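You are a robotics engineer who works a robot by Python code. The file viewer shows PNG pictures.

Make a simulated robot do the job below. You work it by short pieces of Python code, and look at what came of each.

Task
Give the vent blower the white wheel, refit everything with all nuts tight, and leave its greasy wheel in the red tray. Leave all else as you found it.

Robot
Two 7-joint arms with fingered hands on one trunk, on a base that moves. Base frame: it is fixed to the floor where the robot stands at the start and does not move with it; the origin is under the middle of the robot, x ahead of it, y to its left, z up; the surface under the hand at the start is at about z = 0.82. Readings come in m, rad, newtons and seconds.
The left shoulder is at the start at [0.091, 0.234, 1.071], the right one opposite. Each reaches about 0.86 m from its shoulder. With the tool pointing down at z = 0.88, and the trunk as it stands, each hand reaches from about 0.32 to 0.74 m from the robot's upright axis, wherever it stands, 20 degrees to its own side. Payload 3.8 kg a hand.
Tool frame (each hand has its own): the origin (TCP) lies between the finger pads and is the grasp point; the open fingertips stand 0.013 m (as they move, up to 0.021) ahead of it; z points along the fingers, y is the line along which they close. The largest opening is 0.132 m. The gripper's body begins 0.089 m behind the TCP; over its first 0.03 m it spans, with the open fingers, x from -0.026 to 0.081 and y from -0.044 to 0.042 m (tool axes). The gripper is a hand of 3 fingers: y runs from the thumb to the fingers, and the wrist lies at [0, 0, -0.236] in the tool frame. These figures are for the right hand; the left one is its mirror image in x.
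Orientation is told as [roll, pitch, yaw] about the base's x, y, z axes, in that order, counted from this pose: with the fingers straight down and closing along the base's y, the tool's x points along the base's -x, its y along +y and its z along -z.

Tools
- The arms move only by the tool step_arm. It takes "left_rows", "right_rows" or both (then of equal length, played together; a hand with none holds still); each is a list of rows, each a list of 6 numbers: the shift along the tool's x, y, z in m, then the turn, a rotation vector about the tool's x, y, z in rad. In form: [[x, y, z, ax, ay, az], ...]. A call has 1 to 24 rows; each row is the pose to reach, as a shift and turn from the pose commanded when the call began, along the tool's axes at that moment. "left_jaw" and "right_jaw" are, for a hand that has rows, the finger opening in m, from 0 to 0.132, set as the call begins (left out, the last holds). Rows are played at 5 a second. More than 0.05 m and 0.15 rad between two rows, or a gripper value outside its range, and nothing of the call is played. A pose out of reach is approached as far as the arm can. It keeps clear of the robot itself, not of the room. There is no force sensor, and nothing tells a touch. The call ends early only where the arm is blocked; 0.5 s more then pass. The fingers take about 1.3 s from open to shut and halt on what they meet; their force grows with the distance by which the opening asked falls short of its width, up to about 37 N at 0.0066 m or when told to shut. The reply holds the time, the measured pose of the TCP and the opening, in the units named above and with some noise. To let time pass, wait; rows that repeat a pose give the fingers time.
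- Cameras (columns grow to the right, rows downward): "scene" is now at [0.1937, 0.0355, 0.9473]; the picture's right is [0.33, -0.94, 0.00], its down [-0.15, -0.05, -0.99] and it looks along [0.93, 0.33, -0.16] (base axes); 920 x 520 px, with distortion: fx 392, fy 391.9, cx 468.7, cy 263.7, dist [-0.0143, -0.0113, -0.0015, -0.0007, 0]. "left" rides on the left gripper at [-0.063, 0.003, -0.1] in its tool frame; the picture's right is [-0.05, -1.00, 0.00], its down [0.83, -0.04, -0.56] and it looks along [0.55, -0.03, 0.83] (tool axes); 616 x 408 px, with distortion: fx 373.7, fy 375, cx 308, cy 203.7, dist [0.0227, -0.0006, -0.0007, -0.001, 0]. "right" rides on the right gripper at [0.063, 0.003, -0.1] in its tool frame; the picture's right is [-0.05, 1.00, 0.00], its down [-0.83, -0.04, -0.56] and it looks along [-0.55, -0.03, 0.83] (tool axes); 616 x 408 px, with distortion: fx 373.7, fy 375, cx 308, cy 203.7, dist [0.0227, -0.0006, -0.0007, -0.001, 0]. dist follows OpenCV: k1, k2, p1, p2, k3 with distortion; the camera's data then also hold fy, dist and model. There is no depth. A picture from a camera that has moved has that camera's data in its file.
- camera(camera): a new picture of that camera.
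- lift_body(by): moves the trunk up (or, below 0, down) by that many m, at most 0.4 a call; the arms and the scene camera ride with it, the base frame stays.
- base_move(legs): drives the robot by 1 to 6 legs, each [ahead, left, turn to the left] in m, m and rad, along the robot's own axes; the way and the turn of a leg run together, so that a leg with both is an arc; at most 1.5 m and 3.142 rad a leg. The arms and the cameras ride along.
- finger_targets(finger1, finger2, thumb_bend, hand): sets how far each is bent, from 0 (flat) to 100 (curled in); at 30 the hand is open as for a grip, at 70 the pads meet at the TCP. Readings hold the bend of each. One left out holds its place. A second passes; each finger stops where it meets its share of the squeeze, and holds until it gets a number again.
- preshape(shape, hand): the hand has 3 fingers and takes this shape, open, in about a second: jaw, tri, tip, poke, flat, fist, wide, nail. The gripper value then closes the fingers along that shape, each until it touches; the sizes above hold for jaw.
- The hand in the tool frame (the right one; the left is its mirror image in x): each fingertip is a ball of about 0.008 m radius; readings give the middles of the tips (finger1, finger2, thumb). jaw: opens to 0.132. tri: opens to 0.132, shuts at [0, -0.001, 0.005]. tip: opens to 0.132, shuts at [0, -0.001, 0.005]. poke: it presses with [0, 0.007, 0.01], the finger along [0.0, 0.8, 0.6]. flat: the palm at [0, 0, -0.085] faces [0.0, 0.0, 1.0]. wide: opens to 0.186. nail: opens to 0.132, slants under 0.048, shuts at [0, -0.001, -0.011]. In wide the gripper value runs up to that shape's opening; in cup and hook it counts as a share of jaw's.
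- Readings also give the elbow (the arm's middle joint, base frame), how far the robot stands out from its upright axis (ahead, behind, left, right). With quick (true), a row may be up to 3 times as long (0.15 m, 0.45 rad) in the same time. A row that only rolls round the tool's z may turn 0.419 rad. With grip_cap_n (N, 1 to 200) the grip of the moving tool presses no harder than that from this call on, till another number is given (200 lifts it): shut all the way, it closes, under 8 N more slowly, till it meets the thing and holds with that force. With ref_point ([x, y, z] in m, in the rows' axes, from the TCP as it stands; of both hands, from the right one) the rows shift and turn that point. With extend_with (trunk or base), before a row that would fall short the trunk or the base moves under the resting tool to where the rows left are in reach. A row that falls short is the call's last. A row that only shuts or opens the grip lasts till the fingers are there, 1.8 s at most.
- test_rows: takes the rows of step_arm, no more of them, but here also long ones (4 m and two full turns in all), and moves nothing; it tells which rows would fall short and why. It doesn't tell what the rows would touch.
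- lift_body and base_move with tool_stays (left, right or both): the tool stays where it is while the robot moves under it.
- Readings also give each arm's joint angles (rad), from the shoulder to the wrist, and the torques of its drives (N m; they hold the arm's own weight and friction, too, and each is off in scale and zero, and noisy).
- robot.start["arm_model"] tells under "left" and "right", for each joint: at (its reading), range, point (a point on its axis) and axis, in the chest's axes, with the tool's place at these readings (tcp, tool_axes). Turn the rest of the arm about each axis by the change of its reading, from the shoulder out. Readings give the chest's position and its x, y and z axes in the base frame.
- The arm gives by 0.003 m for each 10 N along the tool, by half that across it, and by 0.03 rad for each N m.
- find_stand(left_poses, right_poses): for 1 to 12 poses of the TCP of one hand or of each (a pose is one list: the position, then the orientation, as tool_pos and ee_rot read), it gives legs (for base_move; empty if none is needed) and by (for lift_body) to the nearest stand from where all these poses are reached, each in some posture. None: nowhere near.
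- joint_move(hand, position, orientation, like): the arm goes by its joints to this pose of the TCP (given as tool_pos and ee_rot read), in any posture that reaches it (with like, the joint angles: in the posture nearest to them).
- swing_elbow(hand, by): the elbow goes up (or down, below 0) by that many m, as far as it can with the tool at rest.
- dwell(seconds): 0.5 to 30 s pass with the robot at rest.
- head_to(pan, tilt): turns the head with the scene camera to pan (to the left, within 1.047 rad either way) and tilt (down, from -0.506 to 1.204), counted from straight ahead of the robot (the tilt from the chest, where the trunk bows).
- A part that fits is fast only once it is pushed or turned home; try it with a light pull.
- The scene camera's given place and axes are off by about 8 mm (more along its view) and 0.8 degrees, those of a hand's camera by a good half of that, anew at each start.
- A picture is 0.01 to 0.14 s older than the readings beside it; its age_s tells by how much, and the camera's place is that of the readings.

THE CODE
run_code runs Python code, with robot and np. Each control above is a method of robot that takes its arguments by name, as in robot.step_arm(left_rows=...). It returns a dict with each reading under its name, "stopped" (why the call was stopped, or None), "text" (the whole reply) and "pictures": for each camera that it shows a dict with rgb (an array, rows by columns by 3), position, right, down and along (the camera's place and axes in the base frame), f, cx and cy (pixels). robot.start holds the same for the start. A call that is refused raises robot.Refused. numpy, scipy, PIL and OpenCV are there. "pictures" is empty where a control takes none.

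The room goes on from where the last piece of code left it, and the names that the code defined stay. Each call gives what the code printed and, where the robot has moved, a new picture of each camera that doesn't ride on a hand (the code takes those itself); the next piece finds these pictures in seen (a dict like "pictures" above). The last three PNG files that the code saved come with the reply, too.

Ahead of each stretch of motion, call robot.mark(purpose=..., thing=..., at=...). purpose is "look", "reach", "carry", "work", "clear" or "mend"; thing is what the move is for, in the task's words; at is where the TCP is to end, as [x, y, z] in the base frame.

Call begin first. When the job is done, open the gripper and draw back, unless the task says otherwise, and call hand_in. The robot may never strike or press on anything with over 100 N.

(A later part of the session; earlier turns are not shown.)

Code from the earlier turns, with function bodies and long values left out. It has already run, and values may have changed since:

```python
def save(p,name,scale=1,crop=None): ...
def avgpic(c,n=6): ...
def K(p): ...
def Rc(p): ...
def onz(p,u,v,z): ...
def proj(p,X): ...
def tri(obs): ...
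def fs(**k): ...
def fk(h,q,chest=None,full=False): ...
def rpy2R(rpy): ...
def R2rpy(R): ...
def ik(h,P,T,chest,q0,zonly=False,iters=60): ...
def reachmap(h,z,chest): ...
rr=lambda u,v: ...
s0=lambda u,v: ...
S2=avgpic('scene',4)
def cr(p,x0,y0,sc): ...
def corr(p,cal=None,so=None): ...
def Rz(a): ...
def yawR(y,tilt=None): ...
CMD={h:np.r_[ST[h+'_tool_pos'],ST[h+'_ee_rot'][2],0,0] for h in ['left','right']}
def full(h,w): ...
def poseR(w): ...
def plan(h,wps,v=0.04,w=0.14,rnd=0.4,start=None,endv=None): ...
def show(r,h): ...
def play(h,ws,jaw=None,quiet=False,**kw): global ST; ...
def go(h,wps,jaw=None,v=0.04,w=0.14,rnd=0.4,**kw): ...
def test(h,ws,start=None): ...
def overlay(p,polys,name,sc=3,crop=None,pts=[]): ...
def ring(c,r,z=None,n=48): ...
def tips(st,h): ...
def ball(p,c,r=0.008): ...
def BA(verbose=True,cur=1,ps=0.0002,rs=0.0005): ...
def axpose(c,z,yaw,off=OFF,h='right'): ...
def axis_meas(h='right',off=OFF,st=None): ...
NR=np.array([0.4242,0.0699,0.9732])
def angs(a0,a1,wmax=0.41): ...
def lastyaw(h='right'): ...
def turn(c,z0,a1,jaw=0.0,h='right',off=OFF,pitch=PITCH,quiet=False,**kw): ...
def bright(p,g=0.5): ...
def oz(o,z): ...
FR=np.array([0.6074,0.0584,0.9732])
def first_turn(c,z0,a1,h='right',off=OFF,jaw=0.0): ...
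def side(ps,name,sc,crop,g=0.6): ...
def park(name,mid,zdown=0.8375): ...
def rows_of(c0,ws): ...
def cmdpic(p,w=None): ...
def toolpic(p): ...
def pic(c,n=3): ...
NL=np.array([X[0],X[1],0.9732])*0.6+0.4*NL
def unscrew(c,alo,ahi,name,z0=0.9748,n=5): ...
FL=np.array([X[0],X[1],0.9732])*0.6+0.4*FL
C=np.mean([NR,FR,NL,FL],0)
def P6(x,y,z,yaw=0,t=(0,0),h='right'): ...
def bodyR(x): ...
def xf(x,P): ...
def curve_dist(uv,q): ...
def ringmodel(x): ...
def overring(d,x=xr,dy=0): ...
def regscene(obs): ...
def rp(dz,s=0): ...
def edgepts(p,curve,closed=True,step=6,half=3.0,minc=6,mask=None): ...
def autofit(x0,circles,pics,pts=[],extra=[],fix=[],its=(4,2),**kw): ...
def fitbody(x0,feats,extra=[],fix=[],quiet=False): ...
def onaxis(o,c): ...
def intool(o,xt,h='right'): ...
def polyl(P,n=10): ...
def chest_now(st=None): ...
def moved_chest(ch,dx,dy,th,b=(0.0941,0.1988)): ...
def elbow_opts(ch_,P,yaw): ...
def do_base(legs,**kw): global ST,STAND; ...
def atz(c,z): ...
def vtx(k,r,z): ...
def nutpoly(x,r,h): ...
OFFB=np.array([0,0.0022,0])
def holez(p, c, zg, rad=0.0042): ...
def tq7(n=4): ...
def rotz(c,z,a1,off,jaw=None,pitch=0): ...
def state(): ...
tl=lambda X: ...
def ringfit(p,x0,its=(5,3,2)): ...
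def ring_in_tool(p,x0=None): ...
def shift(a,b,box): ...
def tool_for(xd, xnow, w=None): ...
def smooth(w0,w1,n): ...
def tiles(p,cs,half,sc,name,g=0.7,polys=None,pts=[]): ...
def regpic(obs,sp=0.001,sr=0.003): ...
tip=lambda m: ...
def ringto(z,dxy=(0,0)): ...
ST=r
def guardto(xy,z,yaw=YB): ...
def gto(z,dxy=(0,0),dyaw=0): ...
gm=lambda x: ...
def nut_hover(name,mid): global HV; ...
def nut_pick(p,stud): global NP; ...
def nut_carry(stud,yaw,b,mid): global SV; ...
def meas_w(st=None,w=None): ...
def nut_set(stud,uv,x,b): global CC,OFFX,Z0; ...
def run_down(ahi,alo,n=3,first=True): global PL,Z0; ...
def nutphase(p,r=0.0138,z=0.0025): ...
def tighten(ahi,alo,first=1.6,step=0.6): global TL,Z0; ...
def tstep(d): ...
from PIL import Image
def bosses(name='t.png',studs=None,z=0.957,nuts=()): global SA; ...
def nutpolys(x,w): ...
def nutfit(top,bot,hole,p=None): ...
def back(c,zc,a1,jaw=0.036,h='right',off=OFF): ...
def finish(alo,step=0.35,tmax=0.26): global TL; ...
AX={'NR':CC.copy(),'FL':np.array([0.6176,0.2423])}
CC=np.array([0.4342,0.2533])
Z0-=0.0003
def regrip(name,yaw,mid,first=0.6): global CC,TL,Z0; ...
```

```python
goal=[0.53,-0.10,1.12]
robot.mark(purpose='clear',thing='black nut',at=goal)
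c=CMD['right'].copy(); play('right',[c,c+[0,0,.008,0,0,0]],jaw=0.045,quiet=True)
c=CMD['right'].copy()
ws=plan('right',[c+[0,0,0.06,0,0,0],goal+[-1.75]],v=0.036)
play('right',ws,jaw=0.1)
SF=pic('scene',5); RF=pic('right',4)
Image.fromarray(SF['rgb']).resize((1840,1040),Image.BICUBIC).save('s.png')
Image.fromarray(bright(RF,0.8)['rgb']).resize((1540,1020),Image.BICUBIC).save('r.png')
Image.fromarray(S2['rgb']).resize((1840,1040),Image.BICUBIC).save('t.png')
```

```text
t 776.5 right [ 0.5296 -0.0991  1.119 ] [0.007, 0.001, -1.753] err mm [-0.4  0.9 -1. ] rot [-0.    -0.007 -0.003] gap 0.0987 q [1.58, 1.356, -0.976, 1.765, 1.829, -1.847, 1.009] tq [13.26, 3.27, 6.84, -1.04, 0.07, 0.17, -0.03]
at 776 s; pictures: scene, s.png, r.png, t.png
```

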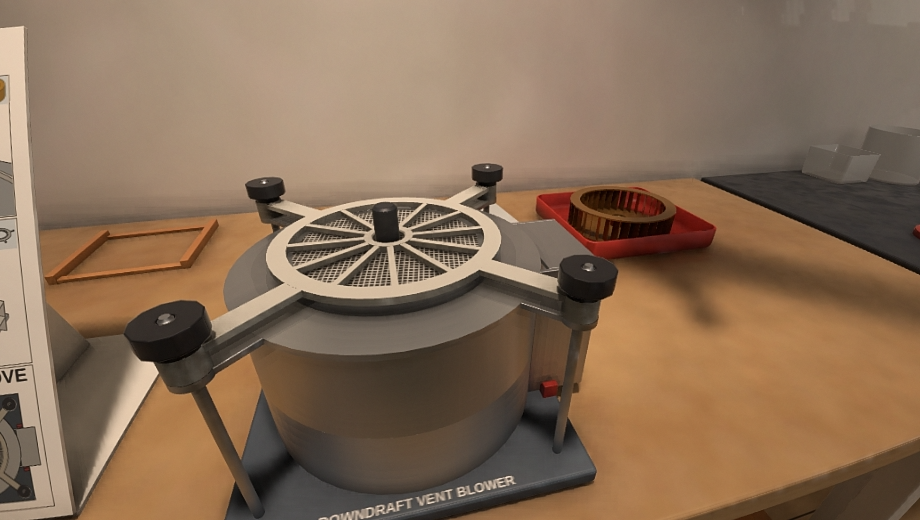

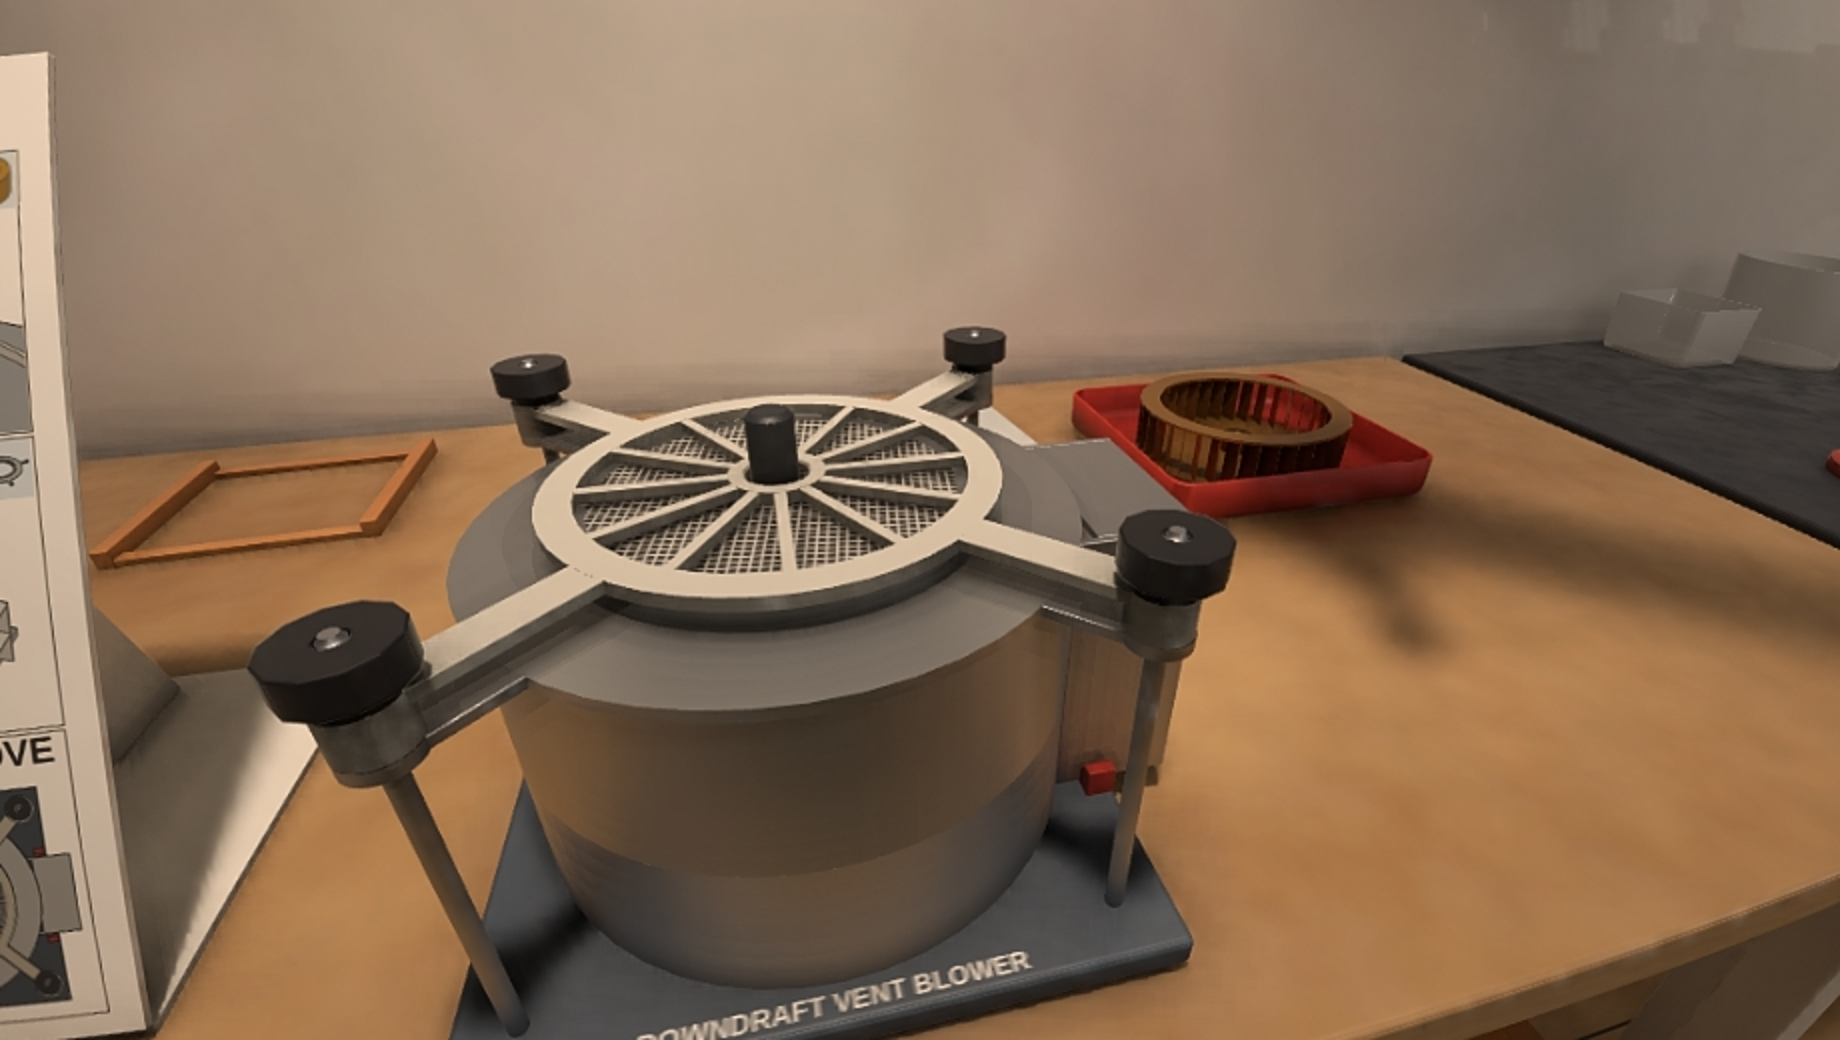

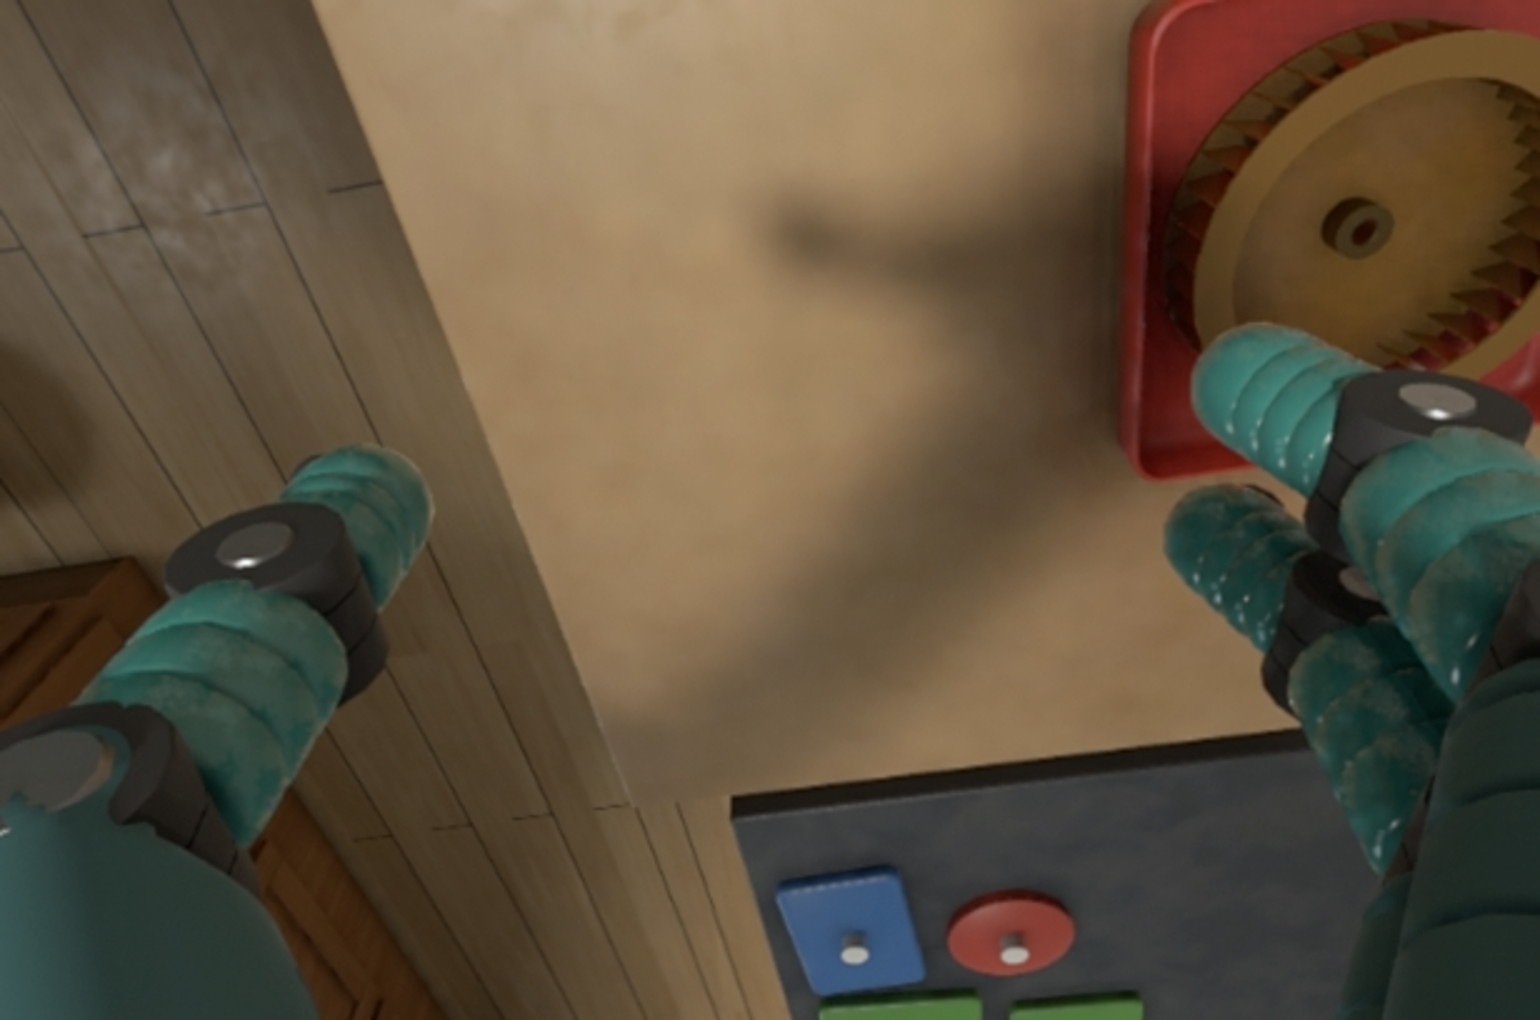

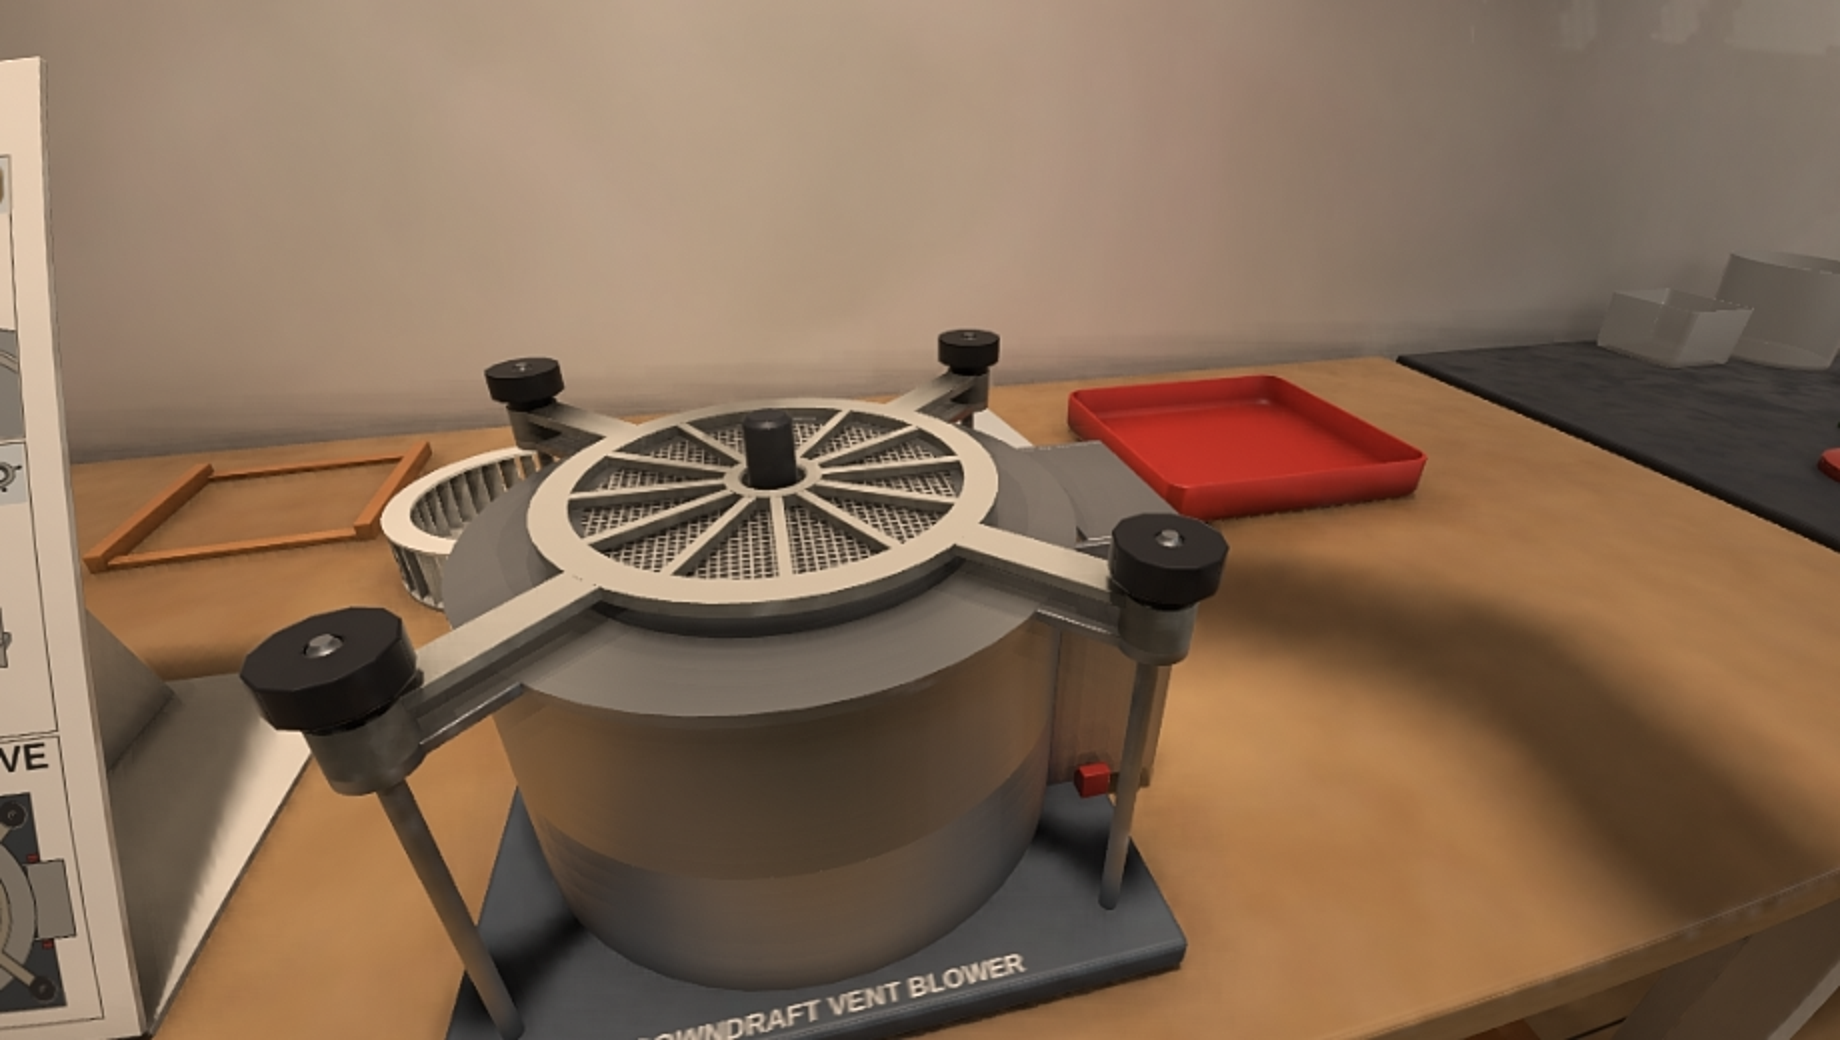

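```python
rows=[]
for p_ in (S2,SF):
    ims=[]; im=Image.fromarray(bright(p_,0.65)['rgb'])
    for X in (np.r_[NL[:2],0.962],np.r_[NR[:2],0.962],np.r_[FR[:2],0.962],np.r_[FL[:2],0.962],np.r_[C[:2],0.965]):
        u,v=proj(corr(p_),X)[0]; ims.append(np.array(im.resize((380,420),Image.BICUBIC,box=(u-47.5,v-52.5,u+47.5,v+52.5))))
    rows.append(np.hstack(ims))
Image.fromarray(np.vstack(rows)).save('s.png')
LF=pic('left',3); Image.fromarray(LF['rgb']).resize((1232,816),Image.BICUBIC).save('r.png')
print(ST['right_finger_gap'],ST['left_finger_gap'],ST['left_tool_pos'])
```

```text
0.0987 0.132 [0.4562, 0.5156, 1.1929]
at 776 s; pictures: s.png, r.png
```

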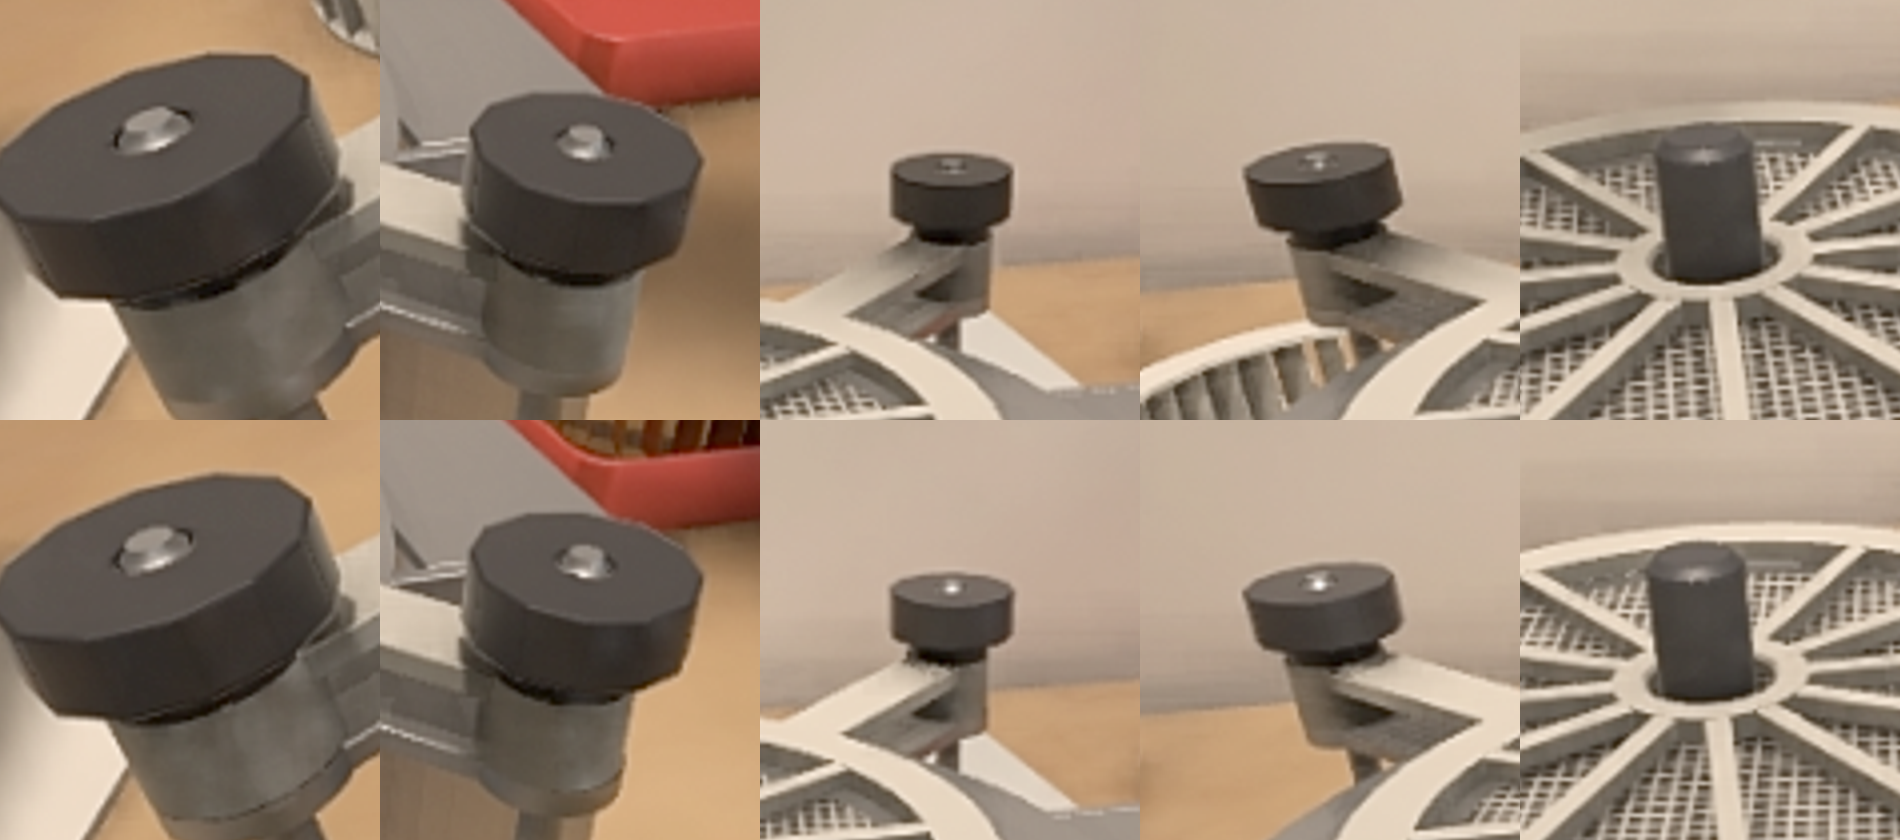

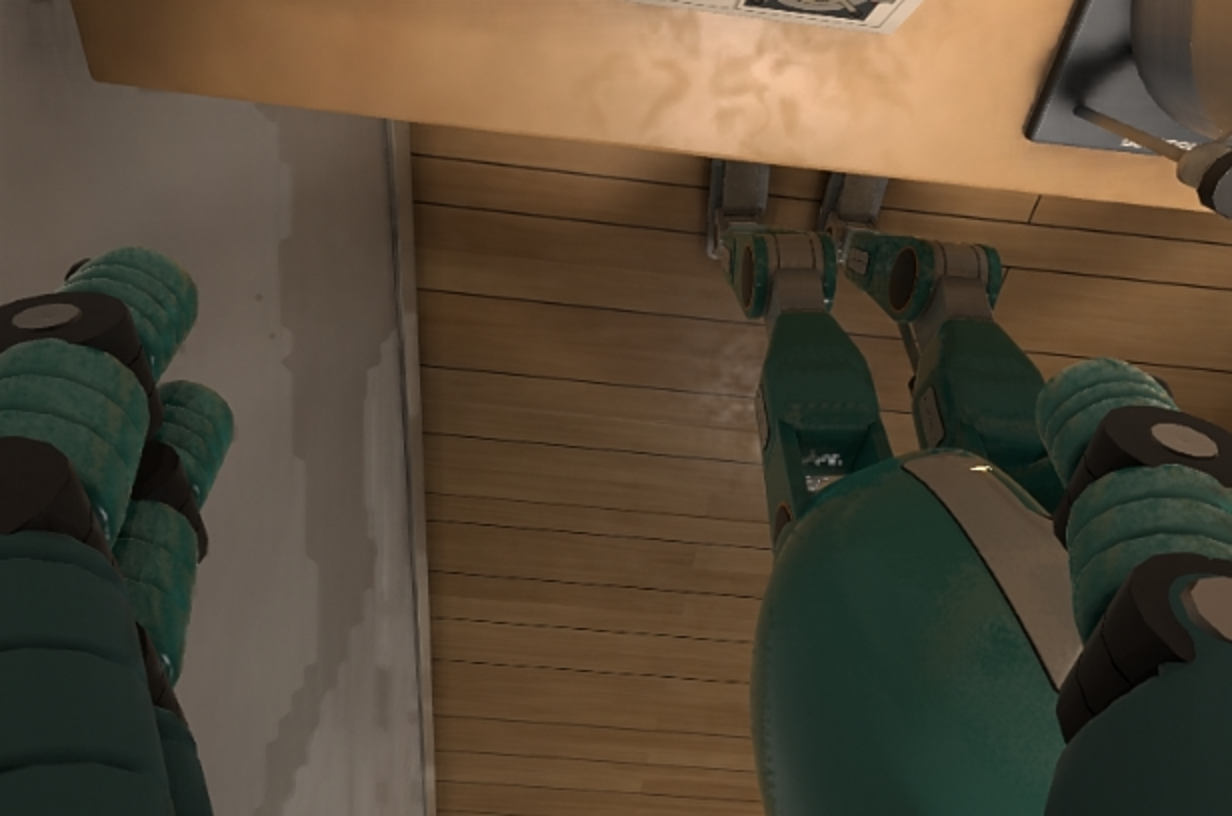

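```python
for k in ('R5','R6','R7'): print(k,nutphase(globals()[k]),globals()[k]['st']['right_ee_rot'][2])
def patch(p_,X,h=40,sc=8):
    u,v=proj(corr(p_),X)[0]; im=Image.fromarray(bright(p_,0.6)['rgb'])
    return np.array(im.resize((2*h*sc,2*h*sc),Image.BICUBIC,box=(u+.5-h,v+.5-h,u+.5+h,v+.5+h)))
a_=[patch(p_,np.r_[NL[:2],0.9725],18,24) for p_ in (S2,SF)]; b_=[patch(p_,np.r_[NR[:2],0.9725],12,36) for p_ in (S2,SF)]
Image.fromarray(np.vstack([np.hstack(a_)[200:700],np.hstack(b_)[200:700]])).save('s.png')
```

```text
R5 (np.float64(0.4662591689239147), array([0.3261, 1.5159, 2.4437, 0.3019])) -2.897
R6 (np.float64(0.46056588959087896), array([-0.0684,  2.1608,  1.6104,  0.3076])) -2.897
R7 (np.float64(0.17457298573510383), array([-0.2237,  1.9718,  2.0108,  0.3004])) -2.143
at 776 s; pictures: s.png
```

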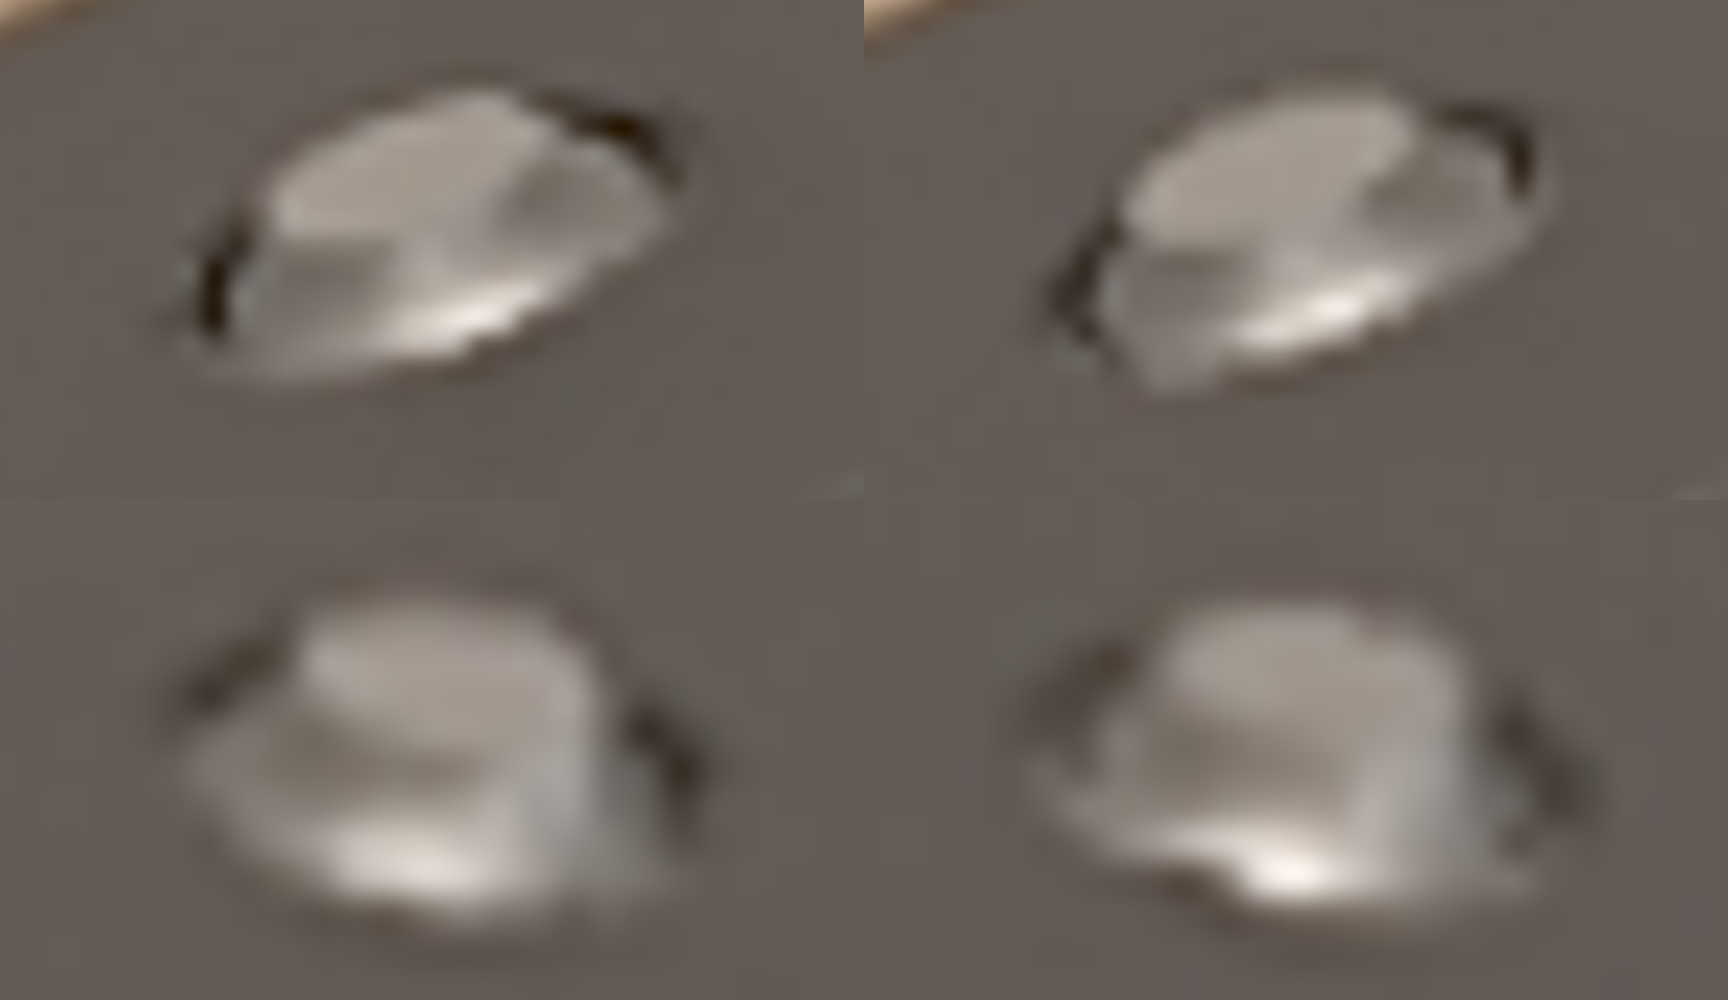

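Request:
hand_in()

```text
Handed in.
```

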